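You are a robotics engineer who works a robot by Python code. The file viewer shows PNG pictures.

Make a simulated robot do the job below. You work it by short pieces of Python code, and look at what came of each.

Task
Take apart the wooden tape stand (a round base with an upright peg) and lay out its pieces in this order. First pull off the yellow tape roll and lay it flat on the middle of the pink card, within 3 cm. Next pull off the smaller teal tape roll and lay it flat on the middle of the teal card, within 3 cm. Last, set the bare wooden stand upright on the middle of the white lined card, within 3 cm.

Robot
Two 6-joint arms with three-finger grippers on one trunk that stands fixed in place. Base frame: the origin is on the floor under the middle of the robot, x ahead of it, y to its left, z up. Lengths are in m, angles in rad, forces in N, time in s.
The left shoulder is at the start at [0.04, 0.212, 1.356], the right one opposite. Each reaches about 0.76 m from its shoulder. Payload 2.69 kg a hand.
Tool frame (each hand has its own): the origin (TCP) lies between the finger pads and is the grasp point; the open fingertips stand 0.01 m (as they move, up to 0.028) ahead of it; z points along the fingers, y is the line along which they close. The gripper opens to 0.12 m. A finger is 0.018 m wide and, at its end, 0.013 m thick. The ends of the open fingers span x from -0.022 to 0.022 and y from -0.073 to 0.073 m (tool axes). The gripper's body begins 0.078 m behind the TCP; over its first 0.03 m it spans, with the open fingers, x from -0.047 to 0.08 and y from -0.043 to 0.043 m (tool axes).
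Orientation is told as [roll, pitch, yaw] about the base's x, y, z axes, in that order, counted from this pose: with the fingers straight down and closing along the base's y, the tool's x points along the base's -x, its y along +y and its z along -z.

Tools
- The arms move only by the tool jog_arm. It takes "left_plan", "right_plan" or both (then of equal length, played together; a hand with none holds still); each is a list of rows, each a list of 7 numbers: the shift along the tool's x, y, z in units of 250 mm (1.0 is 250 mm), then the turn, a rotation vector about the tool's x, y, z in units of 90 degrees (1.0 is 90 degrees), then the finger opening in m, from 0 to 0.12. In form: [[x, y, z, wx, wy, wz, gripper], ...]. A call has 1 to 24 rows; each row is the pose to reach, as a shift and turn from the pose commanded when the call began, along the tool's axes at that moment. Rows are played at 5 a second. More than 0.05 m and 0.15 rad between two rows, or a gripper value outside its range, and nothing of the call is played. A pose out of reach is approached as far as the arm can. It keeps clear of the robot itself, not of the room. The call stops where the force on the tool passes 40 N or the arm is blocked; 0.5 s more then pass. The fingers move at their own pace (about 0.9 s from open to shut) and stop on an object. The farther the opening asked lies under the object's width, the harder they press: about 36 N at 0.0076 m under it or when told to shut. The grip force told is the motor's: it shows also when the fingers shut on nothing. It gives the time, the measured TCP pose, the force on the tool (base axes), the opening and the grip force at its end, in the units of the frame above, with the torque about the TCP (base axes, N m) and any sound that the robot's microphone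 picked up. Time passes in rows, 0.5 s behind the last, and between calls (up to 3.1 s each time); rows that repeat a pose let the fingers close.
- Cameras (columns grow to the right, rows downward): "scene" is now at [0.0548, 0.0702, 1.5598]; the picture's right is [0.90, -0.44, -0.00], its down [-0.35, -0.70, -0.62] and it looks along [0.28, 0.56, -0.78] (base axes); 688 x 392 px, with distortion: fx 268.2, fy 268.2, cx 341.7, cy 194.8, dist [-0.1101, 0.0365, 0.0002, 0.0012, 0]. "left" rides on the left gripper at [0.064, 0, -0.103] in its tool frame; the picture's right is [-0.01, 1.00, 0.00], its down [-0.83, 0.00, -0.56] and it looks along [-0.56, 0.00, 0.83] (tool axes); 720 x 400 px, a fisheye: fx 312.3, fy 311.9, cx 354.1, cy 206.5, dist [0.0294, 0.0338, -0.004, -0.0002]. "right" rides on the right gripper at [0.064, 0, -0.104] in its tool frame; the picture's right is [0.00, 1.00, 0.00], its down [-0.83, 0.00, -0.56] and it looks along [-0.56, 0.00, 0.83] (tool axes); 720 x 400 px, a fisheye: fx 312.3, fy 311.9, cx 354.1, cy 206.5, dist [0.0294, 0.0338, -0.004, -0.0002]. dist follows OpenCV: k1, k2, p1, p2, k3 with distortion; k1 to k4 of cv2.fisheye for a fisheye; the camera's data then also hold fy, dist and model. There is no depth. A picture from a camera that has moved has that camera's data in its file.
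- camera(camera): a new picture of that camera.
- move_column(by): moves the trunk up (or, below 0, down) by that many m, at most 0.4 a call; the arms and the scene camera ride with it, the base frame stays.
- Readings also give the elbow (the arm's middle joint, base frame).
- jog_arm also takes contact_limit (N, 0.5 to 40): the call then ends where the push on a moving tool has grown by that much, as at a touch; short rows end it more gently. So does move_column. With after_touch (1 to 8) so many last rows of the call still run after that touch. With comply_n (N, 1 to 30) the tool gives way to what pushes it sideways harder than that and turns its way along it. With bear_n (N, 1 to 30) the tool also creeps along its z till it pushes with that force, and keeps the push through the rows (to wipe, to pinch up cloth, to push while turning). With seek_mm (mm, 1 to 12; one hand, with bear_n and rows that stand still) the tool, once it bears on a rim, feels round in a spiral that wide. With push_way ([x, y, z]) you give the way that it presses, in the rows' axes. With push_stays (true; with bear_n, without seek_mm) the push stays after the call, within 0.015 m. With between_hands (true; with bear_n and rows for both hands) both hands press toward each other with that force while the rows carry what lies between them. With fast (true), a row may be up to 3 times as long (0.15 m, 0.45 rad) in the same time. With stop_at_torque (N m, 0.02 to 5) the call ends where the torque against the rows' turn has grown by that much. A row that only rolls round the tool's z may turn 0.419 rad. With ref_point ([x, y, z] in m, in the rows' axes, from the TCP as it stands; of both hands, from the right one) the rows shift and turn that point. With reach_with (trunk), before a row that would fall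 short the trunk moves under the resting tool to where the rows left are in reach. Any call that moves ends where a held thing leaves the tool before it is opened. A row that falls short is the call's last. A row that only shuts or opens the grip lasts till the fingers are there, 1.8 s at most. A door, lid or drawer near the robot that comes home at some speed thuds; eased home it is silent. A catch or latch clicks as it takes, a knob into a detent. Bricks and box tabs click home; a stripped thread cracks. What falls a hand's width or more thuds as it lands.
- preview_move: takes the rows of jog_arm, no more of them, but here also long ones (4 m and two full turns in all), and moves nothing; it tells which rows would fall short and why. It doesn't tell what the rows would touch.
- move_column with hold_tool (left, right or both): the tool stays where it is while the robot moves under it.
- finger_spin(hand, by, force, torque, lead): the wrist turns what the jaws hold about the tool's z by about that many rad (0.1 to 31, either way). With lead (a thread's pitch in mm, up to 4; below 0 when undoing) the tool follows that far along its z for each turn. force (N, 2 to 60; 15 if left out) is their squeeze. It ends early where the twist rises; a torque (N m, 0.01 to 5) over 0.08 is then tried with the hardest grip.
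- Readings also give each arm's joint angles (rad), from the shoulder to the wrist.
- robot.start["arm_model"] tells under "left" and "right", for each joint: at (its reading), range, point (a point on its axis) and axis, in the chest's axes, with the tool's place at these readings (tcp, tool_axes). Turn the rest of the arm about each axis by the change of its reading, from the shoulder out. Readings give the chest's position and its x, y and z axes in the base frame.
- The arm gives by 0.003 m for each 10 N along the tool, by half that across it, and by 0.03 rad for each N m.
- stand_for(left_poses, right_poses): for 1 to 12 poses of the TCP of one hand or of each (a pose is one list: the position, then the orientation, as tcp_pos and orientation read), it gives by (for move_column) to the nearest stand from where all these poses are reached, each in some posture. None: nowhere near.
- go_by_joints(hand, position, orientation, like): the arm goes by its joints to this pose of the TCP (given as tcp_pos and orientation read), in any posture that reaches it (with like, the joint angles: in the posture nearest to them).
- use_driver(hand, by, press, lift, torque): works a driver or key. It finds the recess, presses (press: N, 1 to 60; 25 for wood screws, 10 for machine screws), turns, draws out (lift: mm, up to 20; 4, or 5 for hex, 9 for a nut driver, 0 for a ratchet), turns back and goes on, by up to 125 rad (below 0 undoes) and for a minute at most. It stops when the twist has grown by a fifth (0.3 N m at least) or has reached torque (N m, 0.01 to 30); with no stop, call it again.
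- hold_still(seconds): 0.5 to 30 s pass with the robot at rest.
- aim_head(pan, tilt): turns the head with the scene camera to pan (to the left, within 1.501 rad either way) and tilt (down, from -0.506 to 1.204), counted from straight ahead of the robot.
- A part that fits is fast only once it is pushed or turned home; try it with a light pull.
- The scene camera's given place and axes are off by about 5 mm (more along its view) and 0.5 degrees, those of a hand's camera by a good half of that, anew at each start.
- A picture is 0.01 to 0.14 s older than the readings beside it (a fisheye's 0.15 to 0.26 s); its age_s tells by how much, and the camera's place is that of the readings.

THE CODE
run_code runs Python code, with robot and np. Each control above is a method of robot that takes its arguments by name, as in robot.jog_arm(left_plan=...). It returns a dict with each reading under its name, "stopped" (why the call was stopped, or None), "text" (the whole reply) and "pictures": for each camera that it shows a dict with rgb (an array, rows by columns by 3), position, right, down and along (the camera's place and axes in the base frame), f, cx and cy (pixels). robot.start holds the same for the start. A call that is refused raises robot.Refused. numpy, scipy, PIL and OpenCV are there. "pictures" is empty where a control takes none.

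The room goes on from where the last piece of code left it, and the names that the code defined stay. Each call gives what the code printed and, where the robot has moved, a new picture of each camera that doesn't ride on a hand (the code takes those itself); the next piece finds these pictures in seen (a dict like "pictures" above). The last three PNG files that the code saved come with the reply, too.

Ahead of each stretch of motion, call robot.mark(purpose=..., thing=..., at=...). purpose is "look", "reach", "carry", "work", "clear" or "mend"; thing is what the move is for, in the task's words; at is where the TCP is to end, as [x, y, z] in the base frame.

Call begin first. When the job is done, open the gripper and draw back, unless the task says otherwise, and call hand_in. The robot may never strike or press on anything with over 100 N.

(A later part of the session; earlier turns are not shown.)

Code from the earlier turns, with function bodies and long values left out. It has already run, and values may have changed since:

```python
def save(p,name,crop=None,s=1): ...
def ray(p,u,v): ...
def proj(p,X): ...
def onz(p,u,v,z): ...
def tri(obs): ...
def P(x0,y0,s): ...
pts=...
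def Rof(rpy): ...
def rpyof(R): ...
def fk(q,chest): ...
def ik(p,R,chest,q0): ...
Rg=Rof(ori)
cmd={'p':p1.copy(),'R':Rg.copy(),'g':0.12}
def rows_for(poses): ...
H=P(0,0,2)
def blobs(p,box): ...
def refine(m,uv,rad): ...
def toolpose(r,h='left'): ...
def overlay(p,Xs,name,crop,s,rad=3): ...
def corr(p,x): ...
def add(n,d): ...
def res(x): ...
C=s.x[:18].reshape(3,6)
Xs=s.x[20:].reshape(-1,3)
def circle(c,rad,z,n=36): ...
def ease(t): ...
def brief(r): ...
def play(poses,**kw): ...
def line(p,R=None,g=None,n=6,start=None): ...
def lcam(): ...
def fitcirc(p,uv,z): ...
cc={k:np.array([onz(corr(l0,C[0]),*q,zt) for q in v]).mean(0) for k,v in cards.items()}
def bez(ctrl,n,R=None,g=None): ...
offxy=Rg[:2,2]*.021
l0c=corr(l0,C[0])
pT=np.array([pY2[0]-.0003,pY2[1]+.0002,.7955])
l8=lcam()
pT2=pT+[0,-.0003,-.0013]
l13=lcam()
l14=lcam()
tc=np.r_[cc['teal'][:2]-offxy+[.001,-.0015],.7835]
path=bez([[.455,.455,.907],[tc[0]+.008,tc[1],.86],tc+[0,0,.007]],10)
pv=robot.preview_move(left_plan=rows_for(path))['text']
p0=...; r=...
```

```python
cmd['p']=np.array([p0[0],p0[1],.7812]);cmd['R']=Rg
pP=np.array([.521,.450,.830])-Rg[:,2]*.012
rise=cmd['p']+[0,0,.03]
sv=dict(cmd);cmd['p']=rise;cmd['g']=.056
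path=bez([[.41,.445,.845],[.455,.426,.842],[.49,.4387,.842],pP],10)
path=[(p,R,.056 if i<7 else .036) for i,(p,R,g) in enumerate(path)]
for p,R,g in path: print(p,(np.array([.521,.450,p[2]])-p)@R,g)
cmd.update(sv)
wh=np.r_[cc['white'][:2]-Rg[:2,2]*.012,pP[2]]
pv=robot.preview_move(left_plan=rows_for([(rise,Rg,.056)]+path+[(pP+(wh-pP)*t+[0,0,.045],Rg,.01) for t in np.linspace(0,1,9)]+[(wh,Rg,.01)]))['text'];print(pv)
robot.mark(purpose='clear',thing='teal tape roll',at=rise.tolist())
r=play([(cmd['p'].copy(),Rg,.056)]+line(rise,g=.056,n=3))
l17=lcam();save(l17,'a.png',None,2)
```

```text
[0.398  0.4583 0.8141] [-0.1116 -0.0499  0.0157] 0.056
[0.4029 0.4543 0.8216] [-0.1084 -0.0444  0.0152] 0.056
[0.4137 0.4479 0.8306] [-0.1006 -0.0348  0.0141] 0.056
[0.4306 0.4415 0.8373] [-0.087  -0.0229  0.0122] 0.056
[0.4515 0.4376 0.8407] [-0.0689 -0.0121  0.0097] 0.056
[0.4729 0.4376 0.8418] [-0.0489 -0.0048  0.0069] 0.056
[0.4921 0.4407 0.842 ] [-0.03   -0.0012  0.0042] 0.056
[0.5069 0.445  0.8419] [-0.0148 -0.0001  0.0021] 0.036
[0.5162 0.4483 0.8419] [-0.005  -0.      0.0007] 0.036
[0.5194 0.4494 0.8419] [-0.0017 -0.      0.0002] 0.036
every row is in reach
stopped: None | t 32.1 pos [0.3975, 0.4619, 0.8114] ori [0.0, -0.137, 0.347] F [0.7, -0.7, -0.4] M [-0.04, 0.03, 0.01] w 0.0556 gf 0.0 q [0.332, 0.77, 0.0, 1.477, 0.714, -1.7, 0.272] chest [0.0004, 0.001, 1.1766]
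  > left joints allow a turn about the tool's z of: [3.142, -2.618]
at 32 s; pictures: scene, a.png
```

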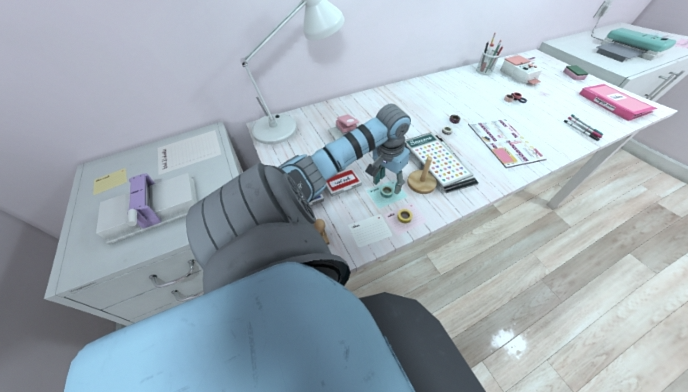

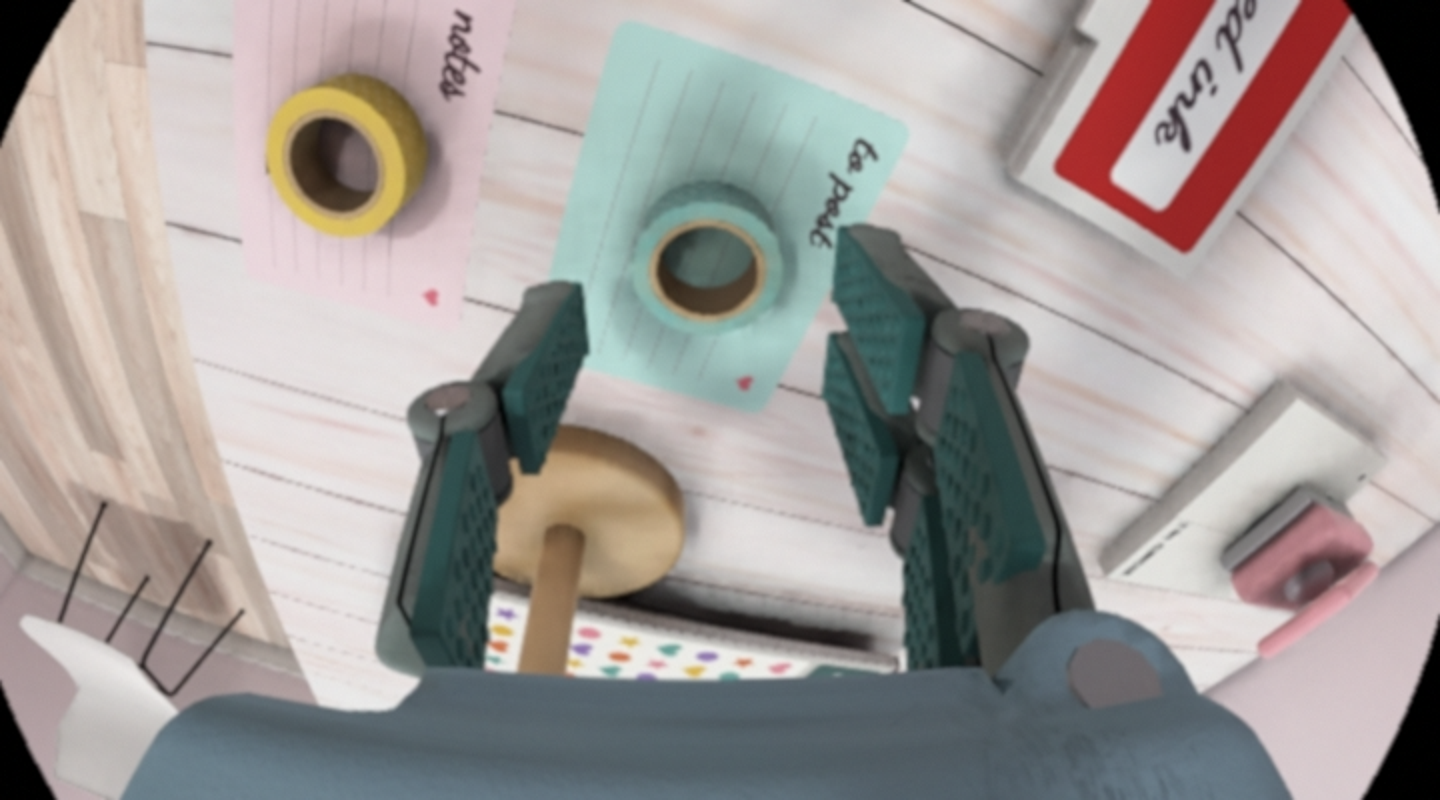

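```python
robot.mark(purpose='reach',thing='bare wooden stand',at=pP.tolist())
r=play(path)
l18=lcam();rd18=r
p,R=toolpose(r);cg=(p+R[:,2]*.012)[:2]
overlay(l18,np.vstack([circle(cg,.008,.849,20),circle(cg,.008,.758,20),circle(cg,.045,.757,60)]),'a.png',(210,20,500,260),5,2)
```

```text
stopped: None | t 34.5 pos [0.5192, 0.45, 0.8436] ori [-0.003, -0.142, 0.346] F [0.0, 1.0, 0.7] M [-0.02, -0.02, 0.0] w 0.0357 gf 0.0 q [0.958, 0.482, 0.0, 0.719, 0.278, -1.587, -0.014] chest [0.0004, 0.001, 1.1766]
  > left joints allow a turn about the tool's z of: [2.967, -2.967]
at 35 s; pictures: scene, a.png
```

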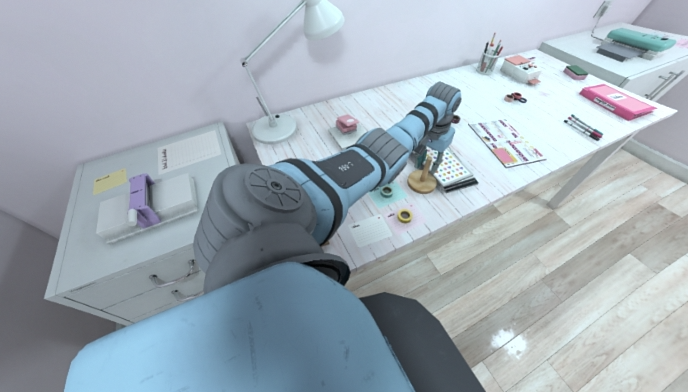

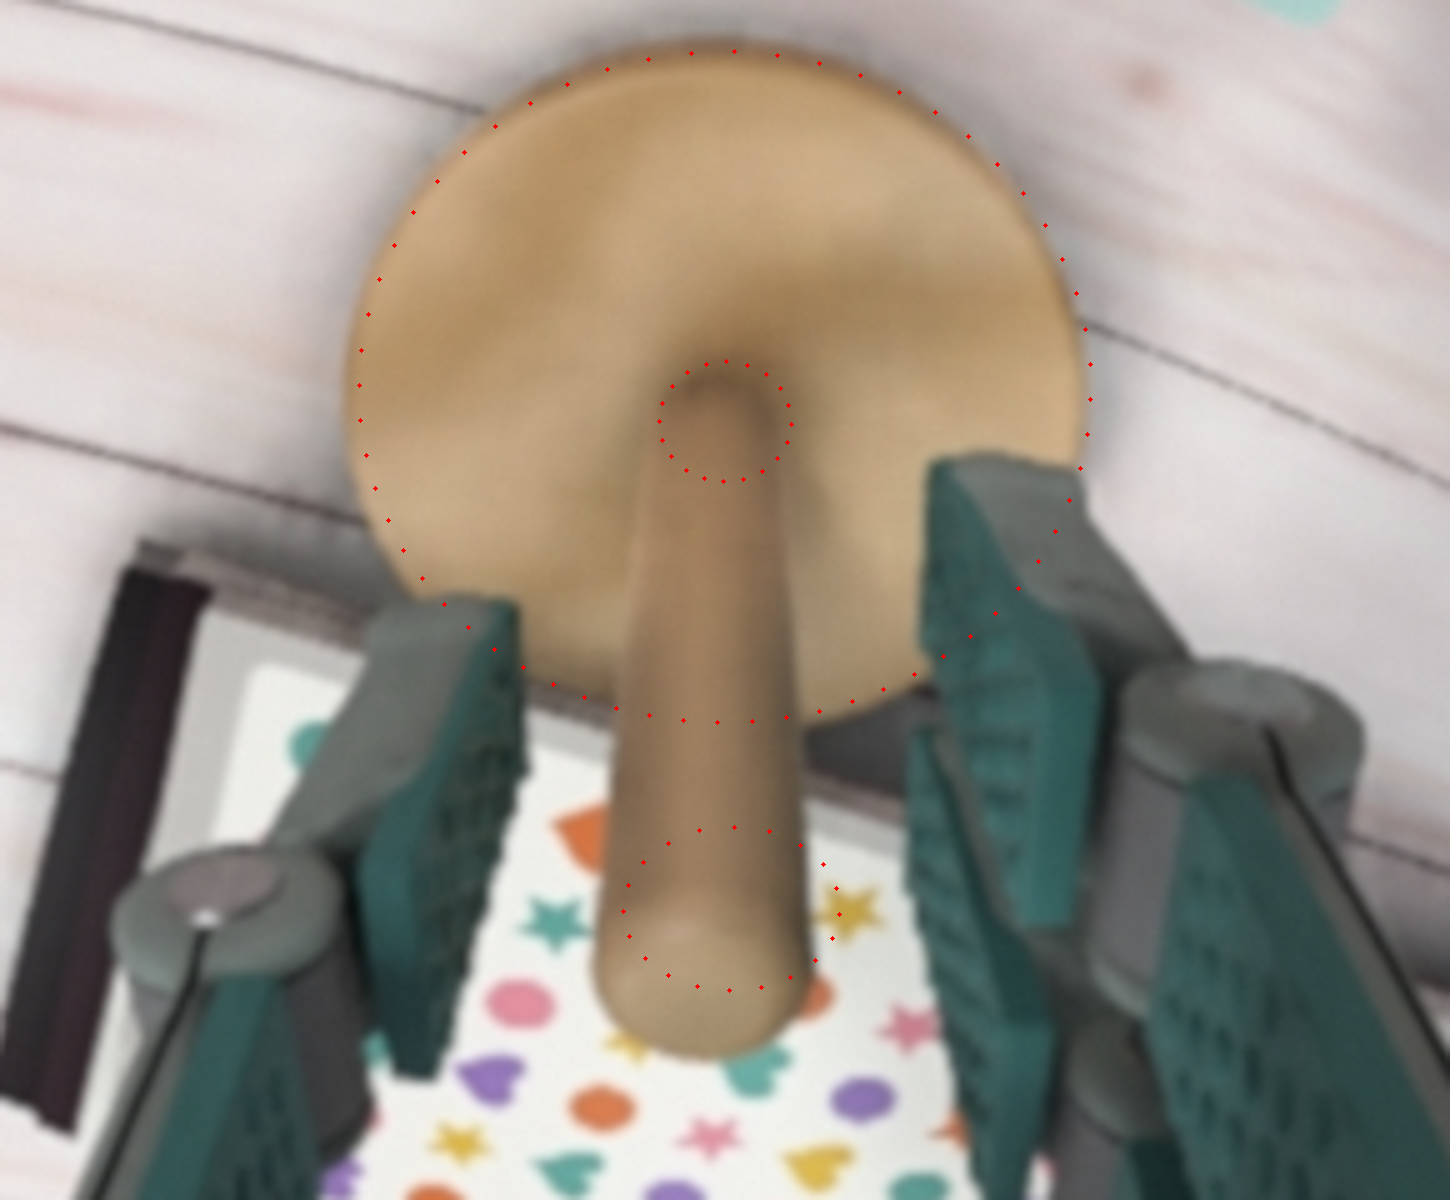

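```python
fw=np.array([np.cos(np.radians(20)),np.sin(np.radians(20)),0])
pP2=pP+fw*.0013-Rg[:,1]*.0013
robot.mark(purpose='reach',thing='bare wooden stand',at=pP2.tolist())
r=play([(pP2,Rg,.028),(pP2,Rg,.007)])
l19=lcam();rd19=r
overlay(l19,np.vstack([circle(cg,.045,.757,60)]),'a.png',(210,20,500,260),5,2)
```

```text
stopped: None | t 35.2 pos [0.5223, 0.4472, 0.8399] ori [-0.002, -0.139, 0.349] F [-0.4, -0.3, -0.4] M [-0.02, 0.06, 0.0] w 0.0161 gf 27.6 q [0.976, 0.475, 0.0, 0.684, 0.267, -1.571, -0.017] chest [0.0005, 0.0011, 1.1766]
  > left joints allow a turn about the tool's z of: [2.967, -2.967]
at 35 s; pictures: scene, a.png
```

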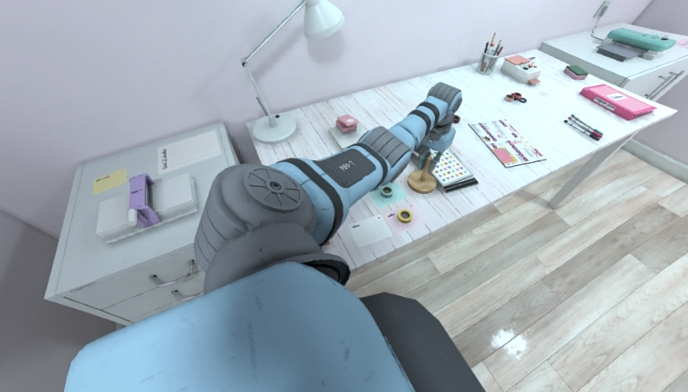

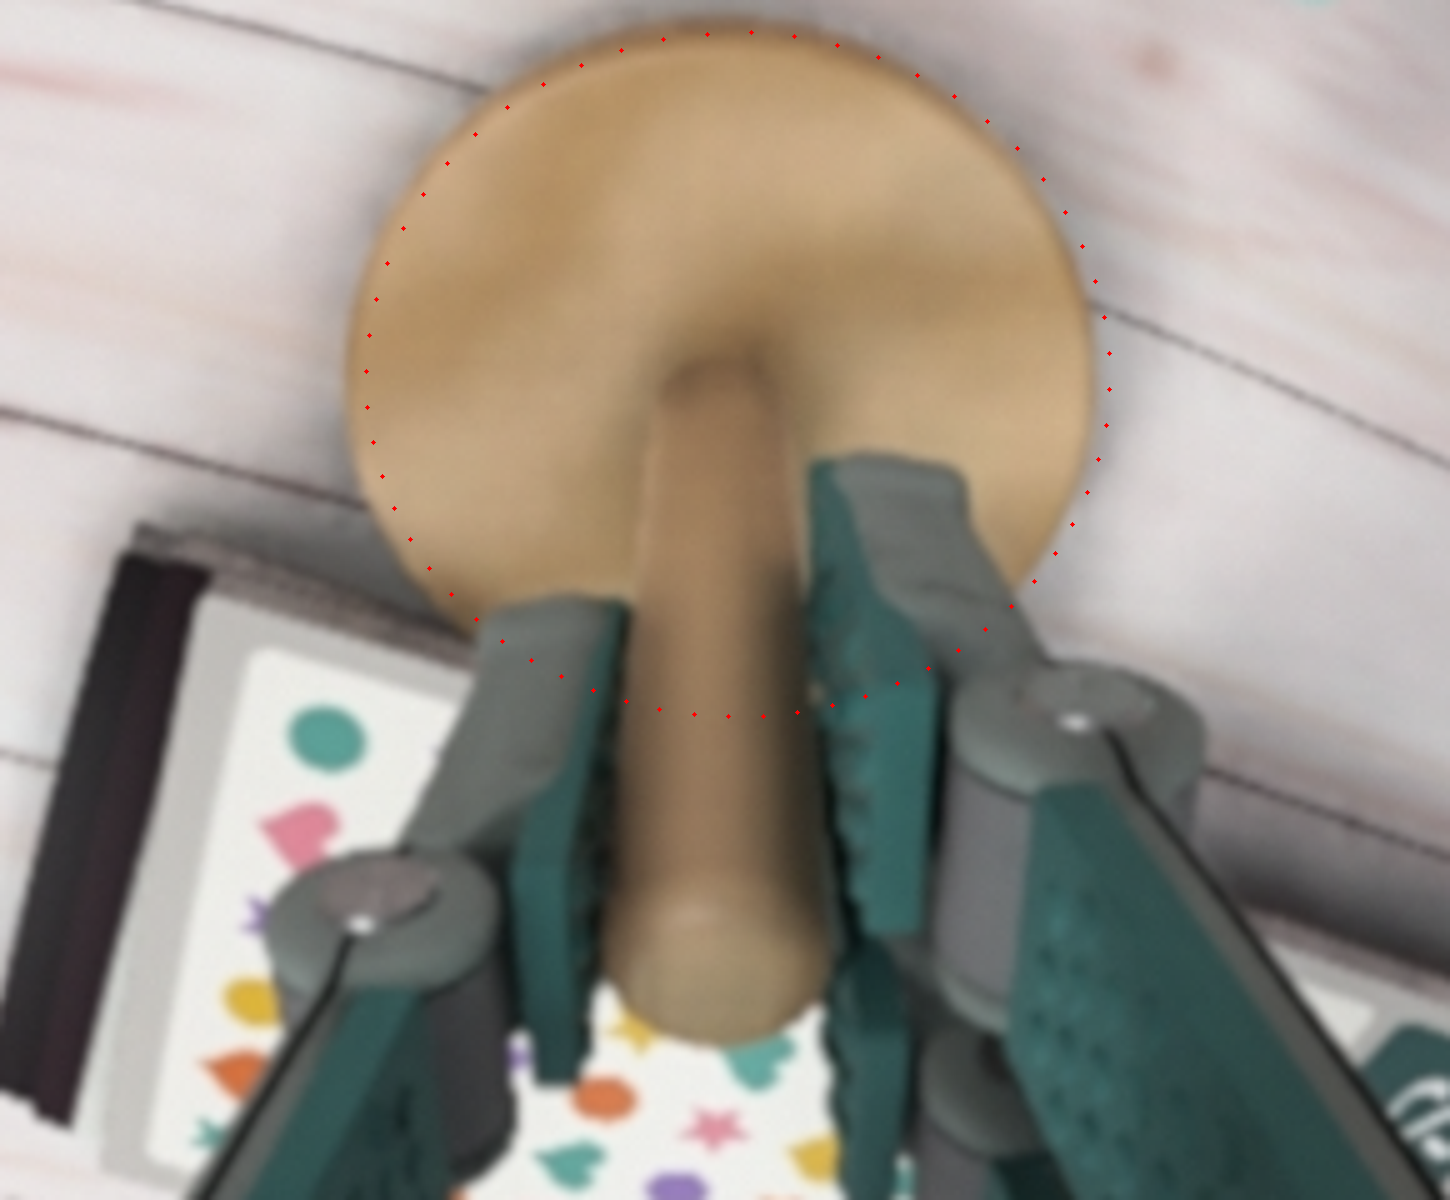

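```python
B2=P(210,20,5)
for q in[(205,598),(300,632),(830,790),(900,812)]: print(q,onz(l18,*B2(*q),.769))
for q in[(140,545),(350,615)]: print('low',q,onz(l18,*B2(*q),.748))
save(l17,'a.png',(230,200,470,345),6)
save(l8,'b.png',(260,230,480,345),6)
save(l13,'c.png',(190,150,500,260),4.5)
```

```text
(205, 598) [0.5582 0.3947 0.769 ]
(300, 632) [0.5595 0.4074 0.769 ]
(830, 790) [0.5613 0.4795 0.769 ]
(900, 812) [0.5616 0.4898 0.769 ]
low (140, 545) [0.566  0.3805 0.748 ]
low (350, 615) [0.5684 0.4117 0.748 ]
at 35 s; pictures: a.png, b.png, c.png
```

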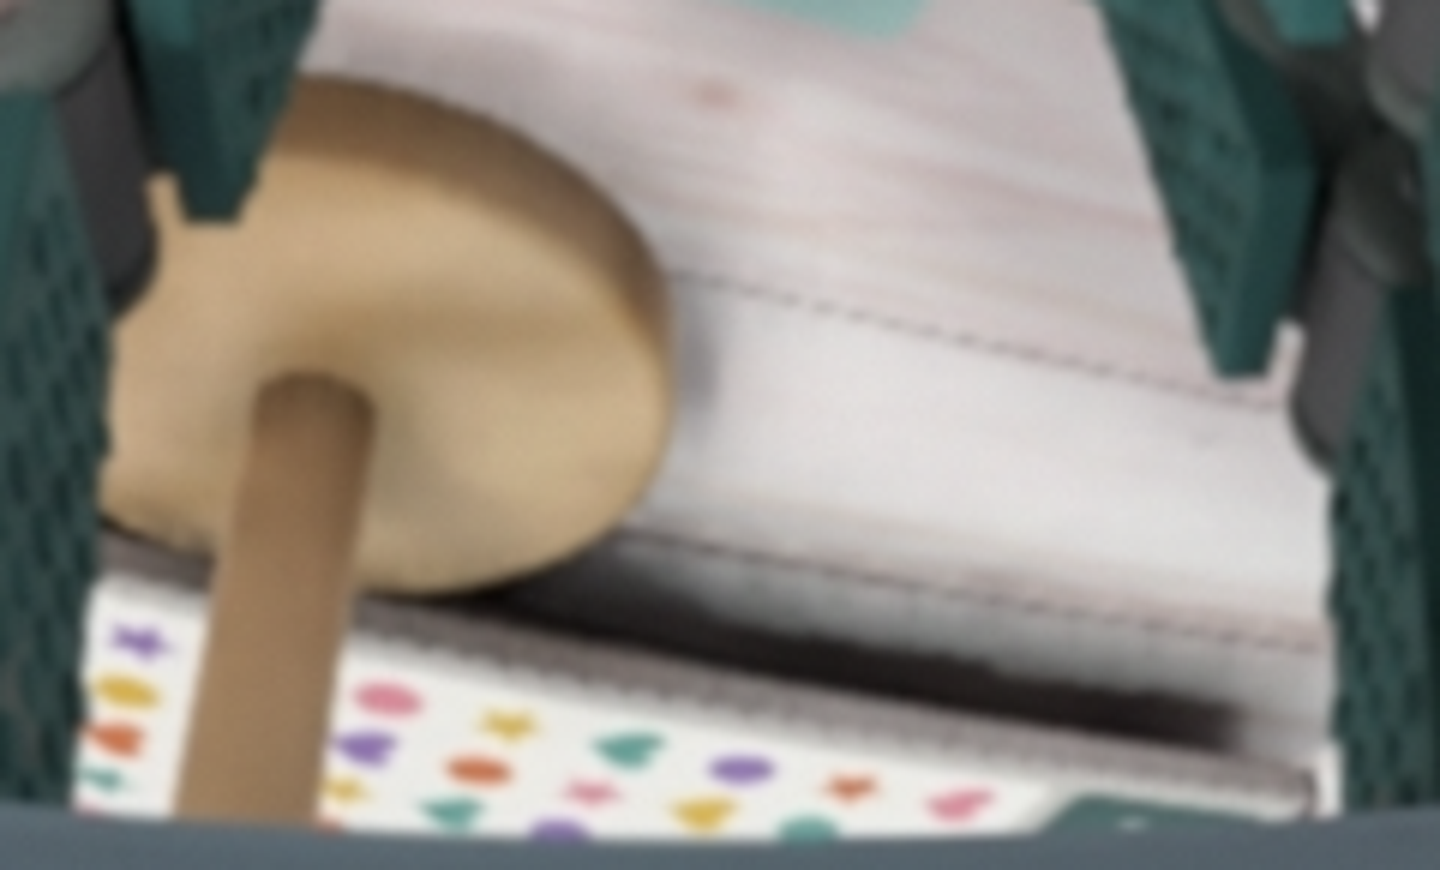

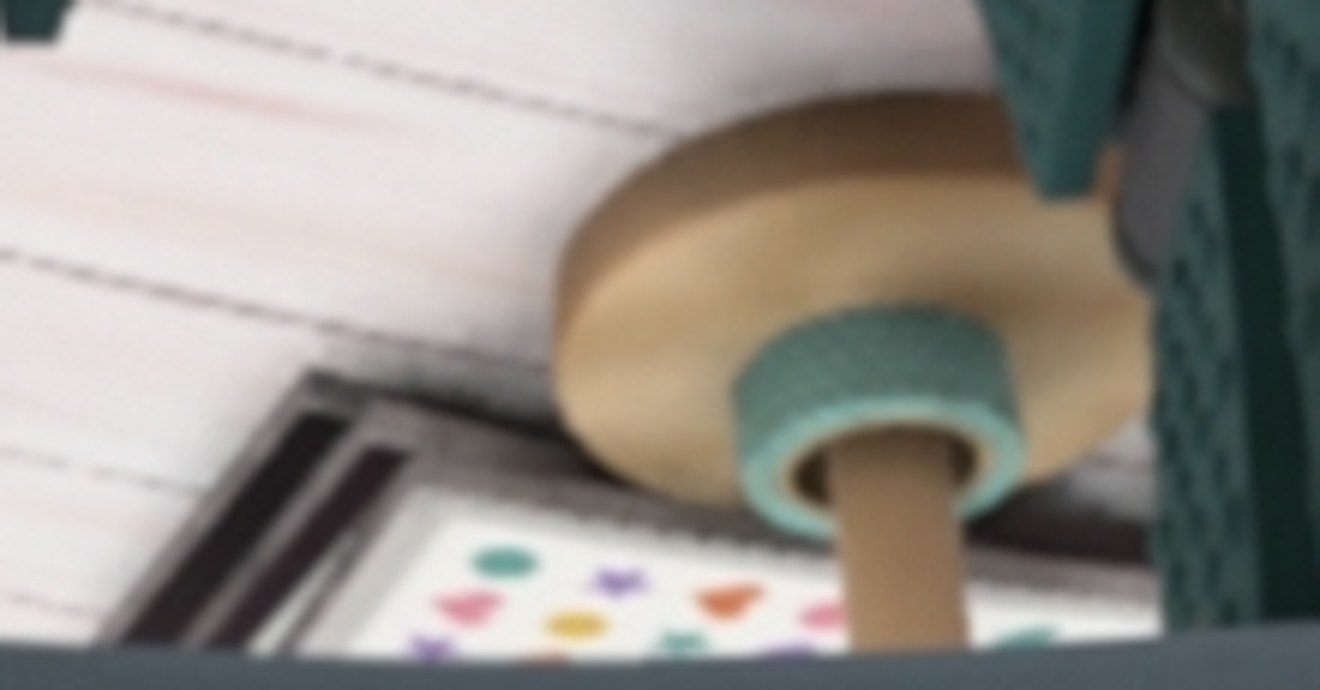

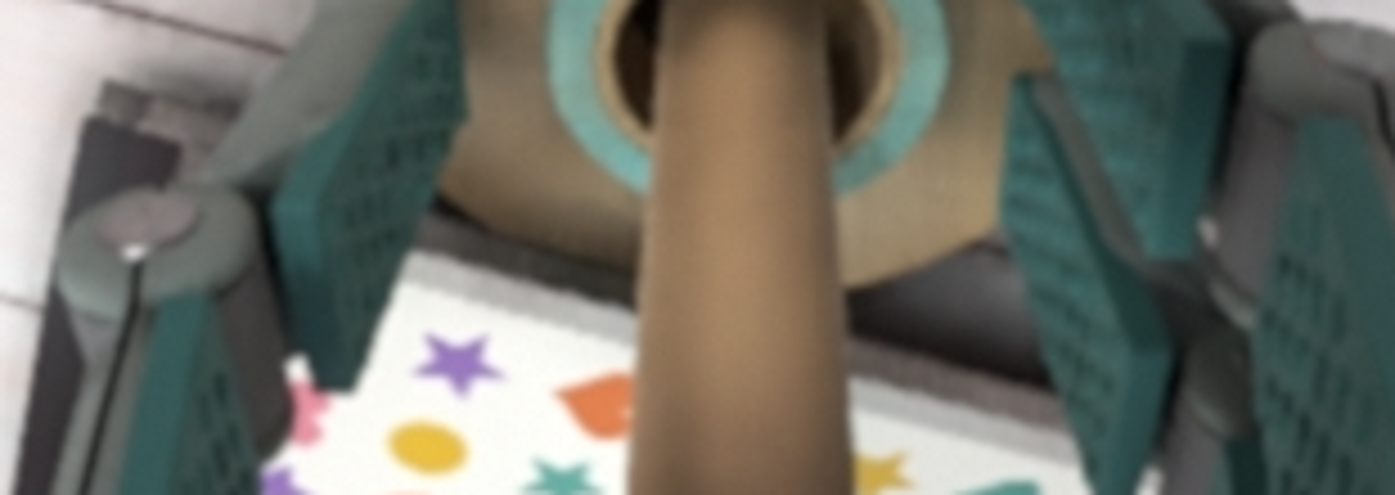

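```python
wh=np.r_[cc['white'][:2]-[.0005,.0015],pP2[2]]
D=wh-pP2;print(D)
key=np.array([[0,0,0],[-.004,0,.0007],[-.010,0,.0015],[-.016,-.001,.005],[-.022,-.003,.016],[-.032,-.008,.031],[-.052,-.016,.040],[-.083,-.027,.042],[-.118,-.039,.042],[-.153,-.051,.042],[-.185,-.062,.041],[D[0]+.022,D[1]+.007,.036],[D[0]+.008,D[1]+.0025,.026],[D[0]+.002,D[1]+.0006,.015],[D[0],D[1],.008]])
path=[(pP2+k,Rg,.007) for k in key[1:]]
pv=robot.preview_move(left_plan=rows_for(path))['text'];print(pv)
if 'every row' in pv:
    robot.mark(purpose='carry',thing='bare wooden stand',at=wh.tolist())
    r=play(path)
    l20=lcam();save(l20,'a.png',None,2)
```

```text
[-0.2331 -0.0777  0.    ]
every row is in reach
stopped: None | t 38.3 pos [0.2899, 0.3722, 0.8501] ori [-0.004, -0.141, 0.349] F [-0.6, 0.7, -0.1] M [0.0, 0.01, 0.02] w 0.0161 gf 28.1 q [-0.143, 1.107, 0.0, 2.234, 1.0, -1.646, 0.925] chest [0.0004, 0.0012, 1.1766]
  > left joints allow a turn about the tool's z of: [3.84, -2.094]
at 38 s; pictures: scene, a.png
```

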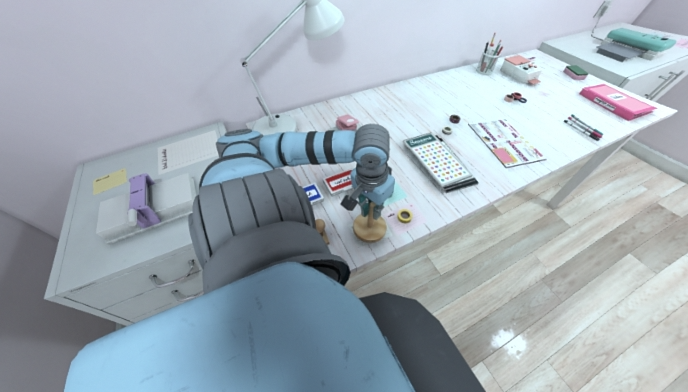

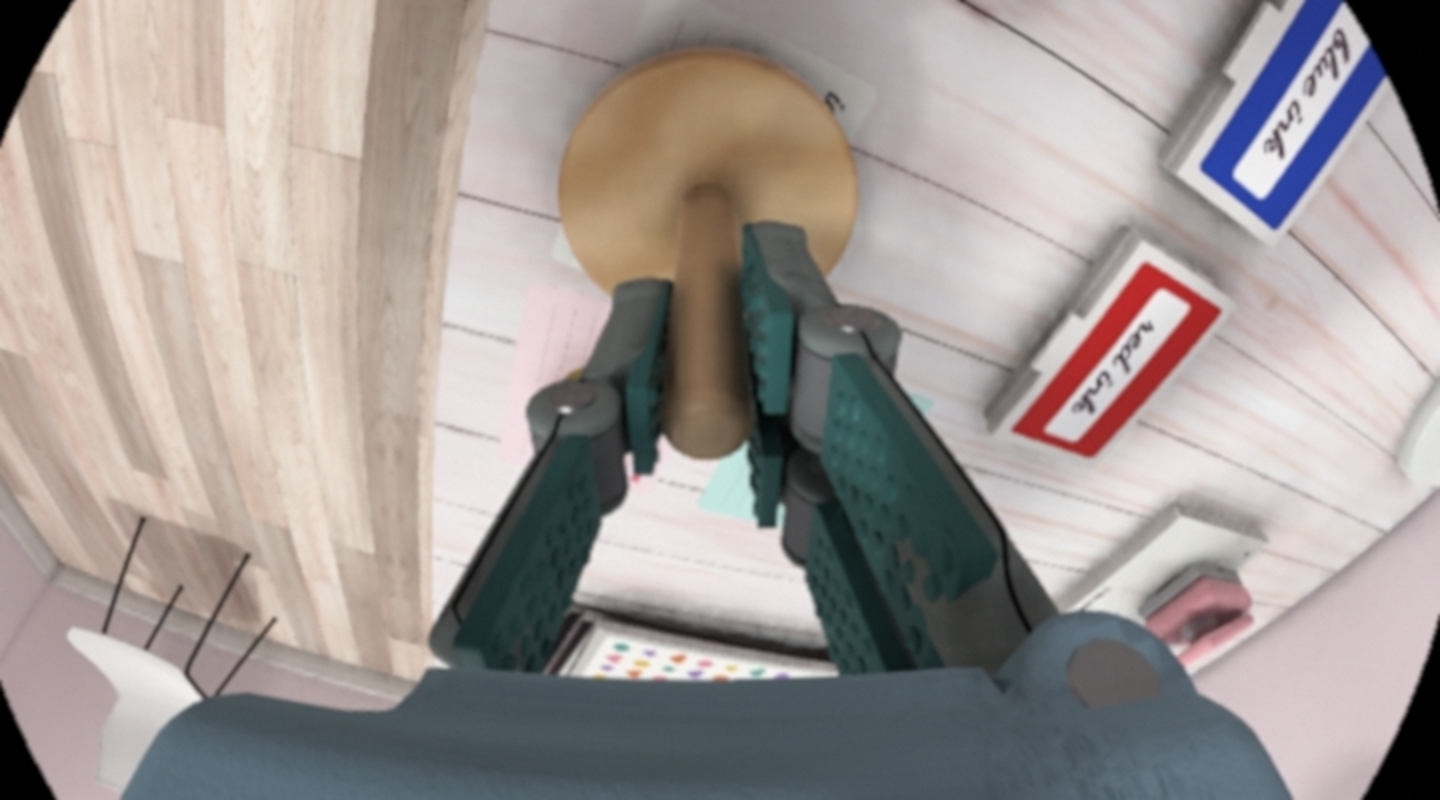

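```python
wc=(onz(l20,*H(878,88),.748)+onz(l20,*H(549,259),.748))/2
bc=fitcirc(l20,[H(558,190),H(858,190),H(708,52),H(600,92),H(816,92),H(590,275),H(828,273)],.765)
print(wc,bc)
dxy=np.clip(wc[:2]-bc[0][:2],-.005,.005)
p0=cmd['p']+np.r_[dxy,0]
r=play([(p0-[0,0,d],Rg,.007) for d in(.003,.0055,.007,.0085,.010,.0115,.013,.0145)],contact_limit=3)
l21=lcam();save(l21,'a.png',(250,0,470,240),4)
```

```text
[0.2869 0.3699 0.748 ] (array([0.2894, 0.3729, 0.0459]), np.float64(0.00033521462415444375))
stopped: stopped in row 6 (left hand): the force on the tool changed by as much as was asked; the commanded pose now lies on the row's line, as far along as the tool got | t 40.1 pos [0.2863, 0.3692, 0.8412] ori [-0.002, -0.141, 0.349] F [0.3, -0.3, 0.6] M [0.0, 0.01, -0.01] w 0.0161 gf 27.9 q [-0.162, 1.068, 0.0, 2.236, 0.958, -1.651, 0.915] chest [0.0002, 0.0009, 1.1766]
  > left joints allow a turn about the tool's z of: [3.84, -2.094]
  > stopped in row 6 (left hand): the force on the tool changed by as much as was asked; the commanded pose now lies on the row's line, as far along as the tool got
at 40 s; pictures: scene, a.png
```

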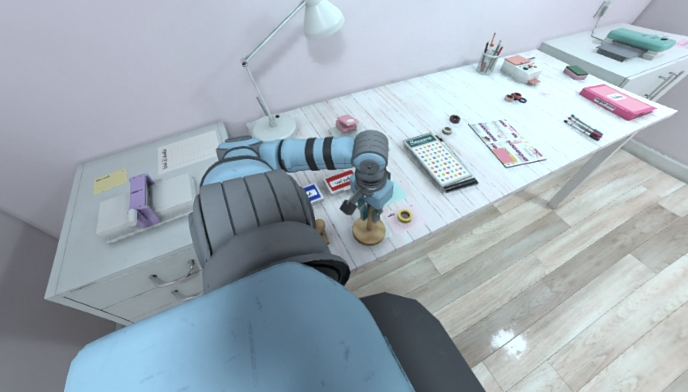

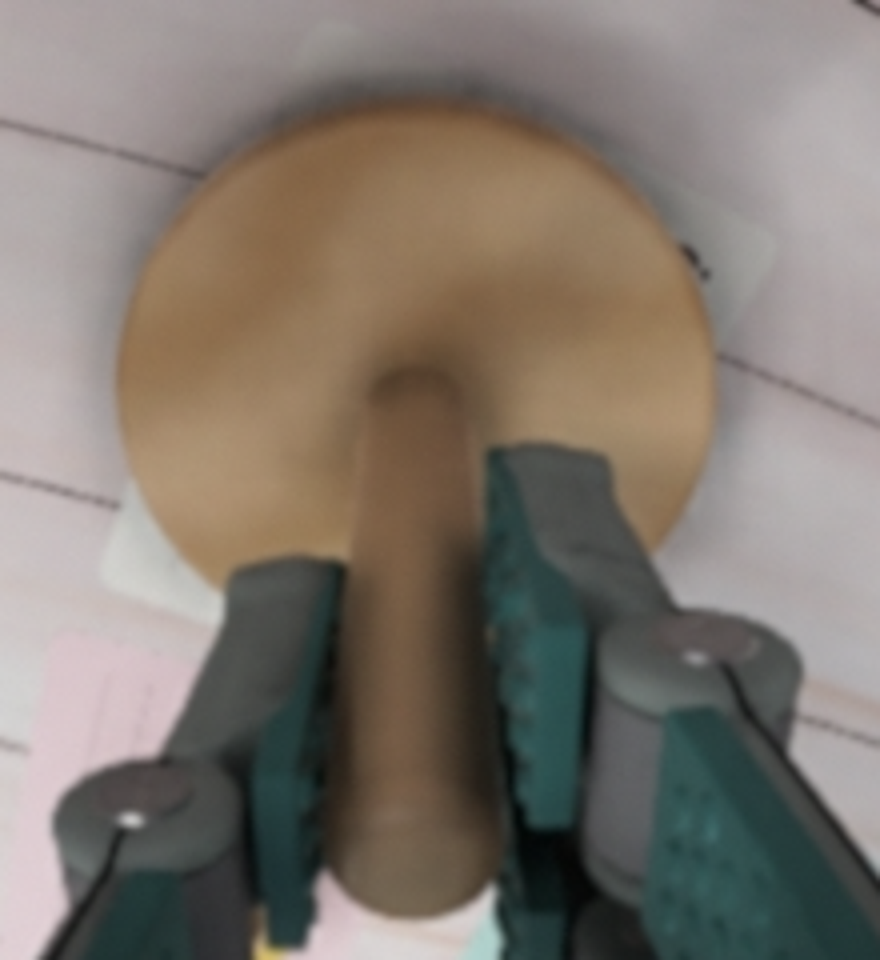

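```python
cmd['R']=Rg
top=cmd['p']+[0,0,.12]
path=[(cmd['p'].copy(),Rg,.05)]+line(top,g=.09,n=7)
pv=robot.preview_move(left_plan=rows_for(path))['text'];print(pv)
q=np.array(r['left_joint angles']);ok=True
for p,R,g in path:
    qn,e=ik(p,R,np.array(r['chest position']),q);print(qn.round(2),round(e,4));ok&=(e<1e-3 and np.abs(qn-q).max()<.3);q=qn
robot.mark(purpose='clear',thing='bare wooden stand',at=top.tolist())
if 'every row' in pv and ok:
    r=play(path)
else:
    r=play([(cmd['p'].copy(),Rg,.07)])
    r=robot.move_column(by=.12);brief(r)
l22=lcam();s3=corr(robot.camera(camera='scene')['pictures']['scene'],C[2])
save(l22,'a.png',None,2);save(s3,'b.png',(300,110,500,270),6)
```

```text
left hand would fall short: row 7 (row 7: the arm can't take that pose from this posture; short by 0.017 m and 0.0 rad; another posture of the arm reaches the last pose; with reach_with the robot looks for a place from which the rows are in reach)
[-0.15  1.06  0.    2.23  0.95 -1.67  0.91] 0.0
[-0.15  1.08  0.    2.25  0.98 -1.67  0.93] 0.0
[-0.13  1.15  0.    2.27  1.04 -1.66  0.97] 0.0
[-0.1   1.25  0.    2.3   1.14 -1.63  1.03] 0.0
[-0.07  1.38  0.    2.33  1.26 -1.59  1.09] 0.0
[-0.04  1.5   0.    2.34  1.36 -1.53  1.12] 0.0
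[-0.01  1.57  0.    2.35  1.43 -1.5   1.13] 0.0002
[ 0.01  1.57  0.    2.35  1.45 -1.52  1.13] 0.0002
stopped: None | t 40.9 pos [0.2865, 0.3686, 0.8412] ori [-0.002, -0.141, 0.349] F [0.6, 0.7, -0.1] M [0.0, 0.0, 0.04] w 0.0694 gf 0.1 q [-0.162, 1.063, 0.0, 2.238, 0.953, -1.656, 0.913] chest [0.0003, 0.001, 1.1766]
  > left joints allow a turn about the tool's z of: [3.84, -2.094]
stopped: None | t 42.9 pos [0.2855, 0.3694, 0.9601] ori [-0.002, -0.141, 0.349] F [0.4, -0.6, 0.6] M [0.02, -0.01, -0.01] w 0.069 gf 0.0 q [-0.166, 1.061, 0.0, 2.232, 0.951, -1.651, 0.909] chest [0.0003, 0.0001, 1.2979]
at 43 s; pictures: scene, a.png, b.png
```

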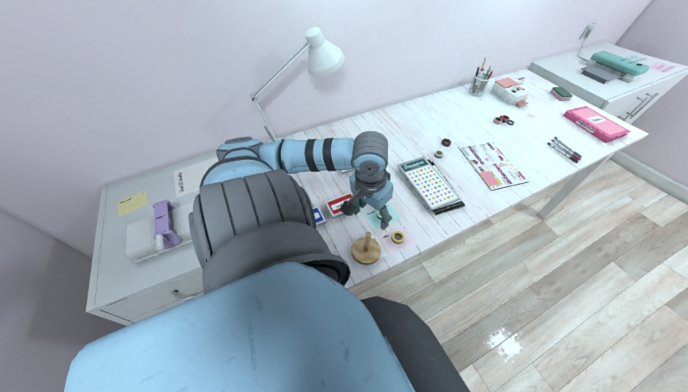

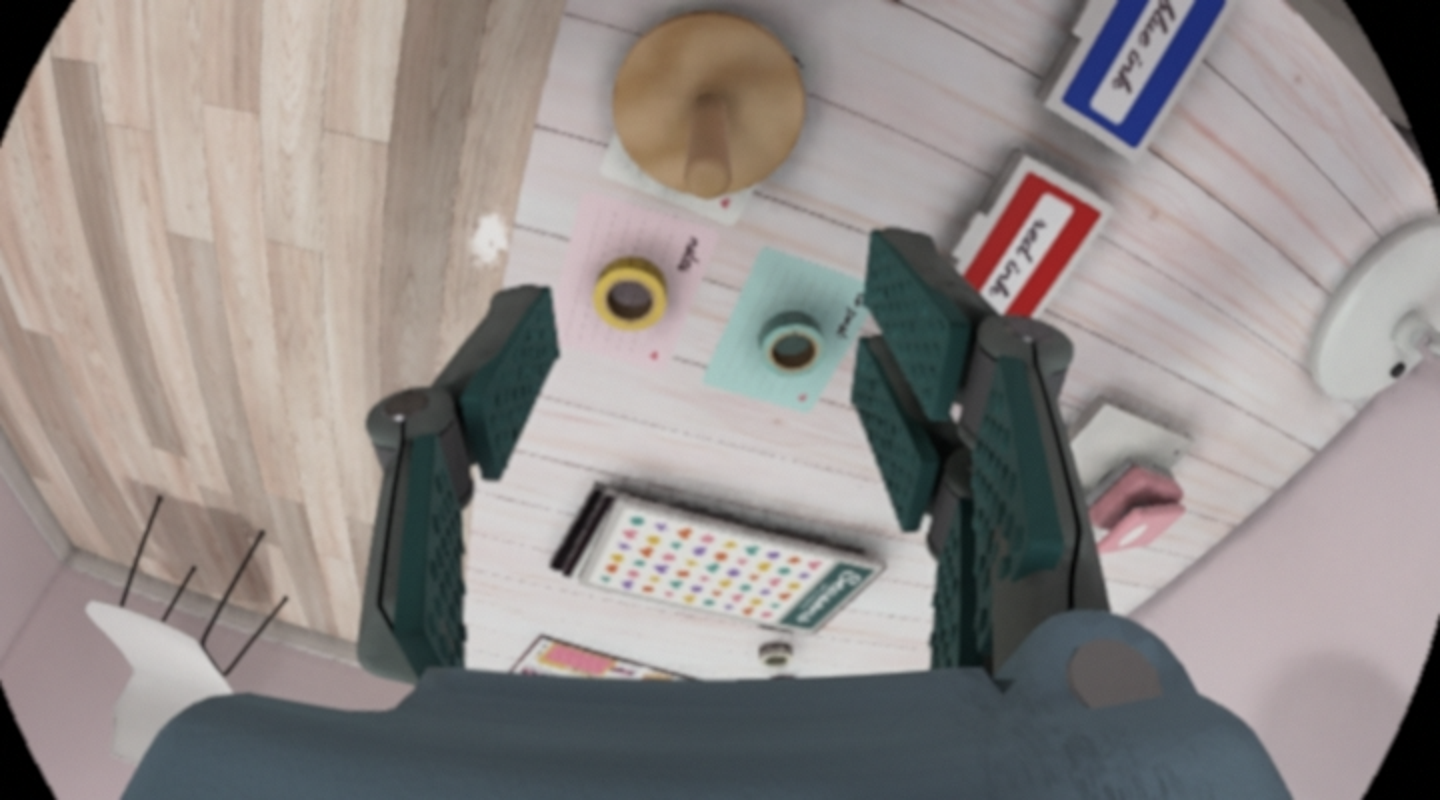

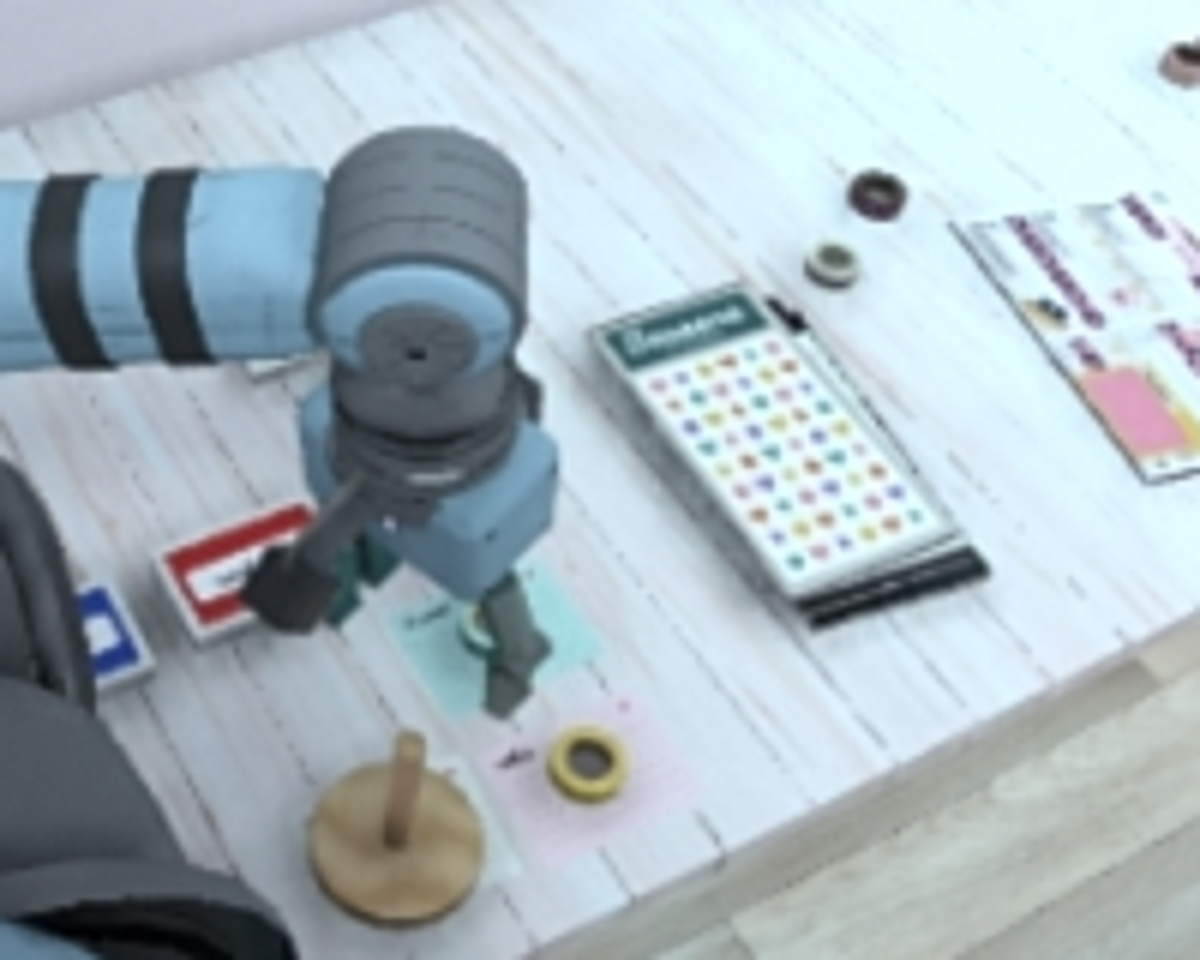

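```python
for k,uv,z,dot,duv in(('pink',(630,297),.763,'pdot',(654,355)),('teal',(792,349),.763,'tdot',(802,397)),('white',(708,105),.758,'wdot',(725,203))):
    X=onz(l22,*H(*uv),z);shift=onz(l22,*H(*duv),.748)-onz(l0c,*pts[dot][1],.748)
    print(k,X,'off mm',np.linalg.norm((X-cc[k]-shift)[:2]).round(4)*1000,'card shift',shift[:2])
print('book',onz(l22,*H(637,521),.769),Xs[0])
```

```text
pink [0.3925 0.3636 0.763 ] off mm 4.6 card shift [-0.0016 -0.0006]
teal [0.3956 0.4604 0.763 ] off mm 1.5 card shift [-0.0015 -0.0014]
white [0.2819 0.3695 0.758 ] off mm 6.7 card shift [-0.0005 -0.0003]
book [0.5691 0.4152 0.769 ] [0.574  0.4145 0.7689]
at 43 s; pictures: none, as the robot has not moved
```

Request:
hand_in()

```text
Handed in.
```

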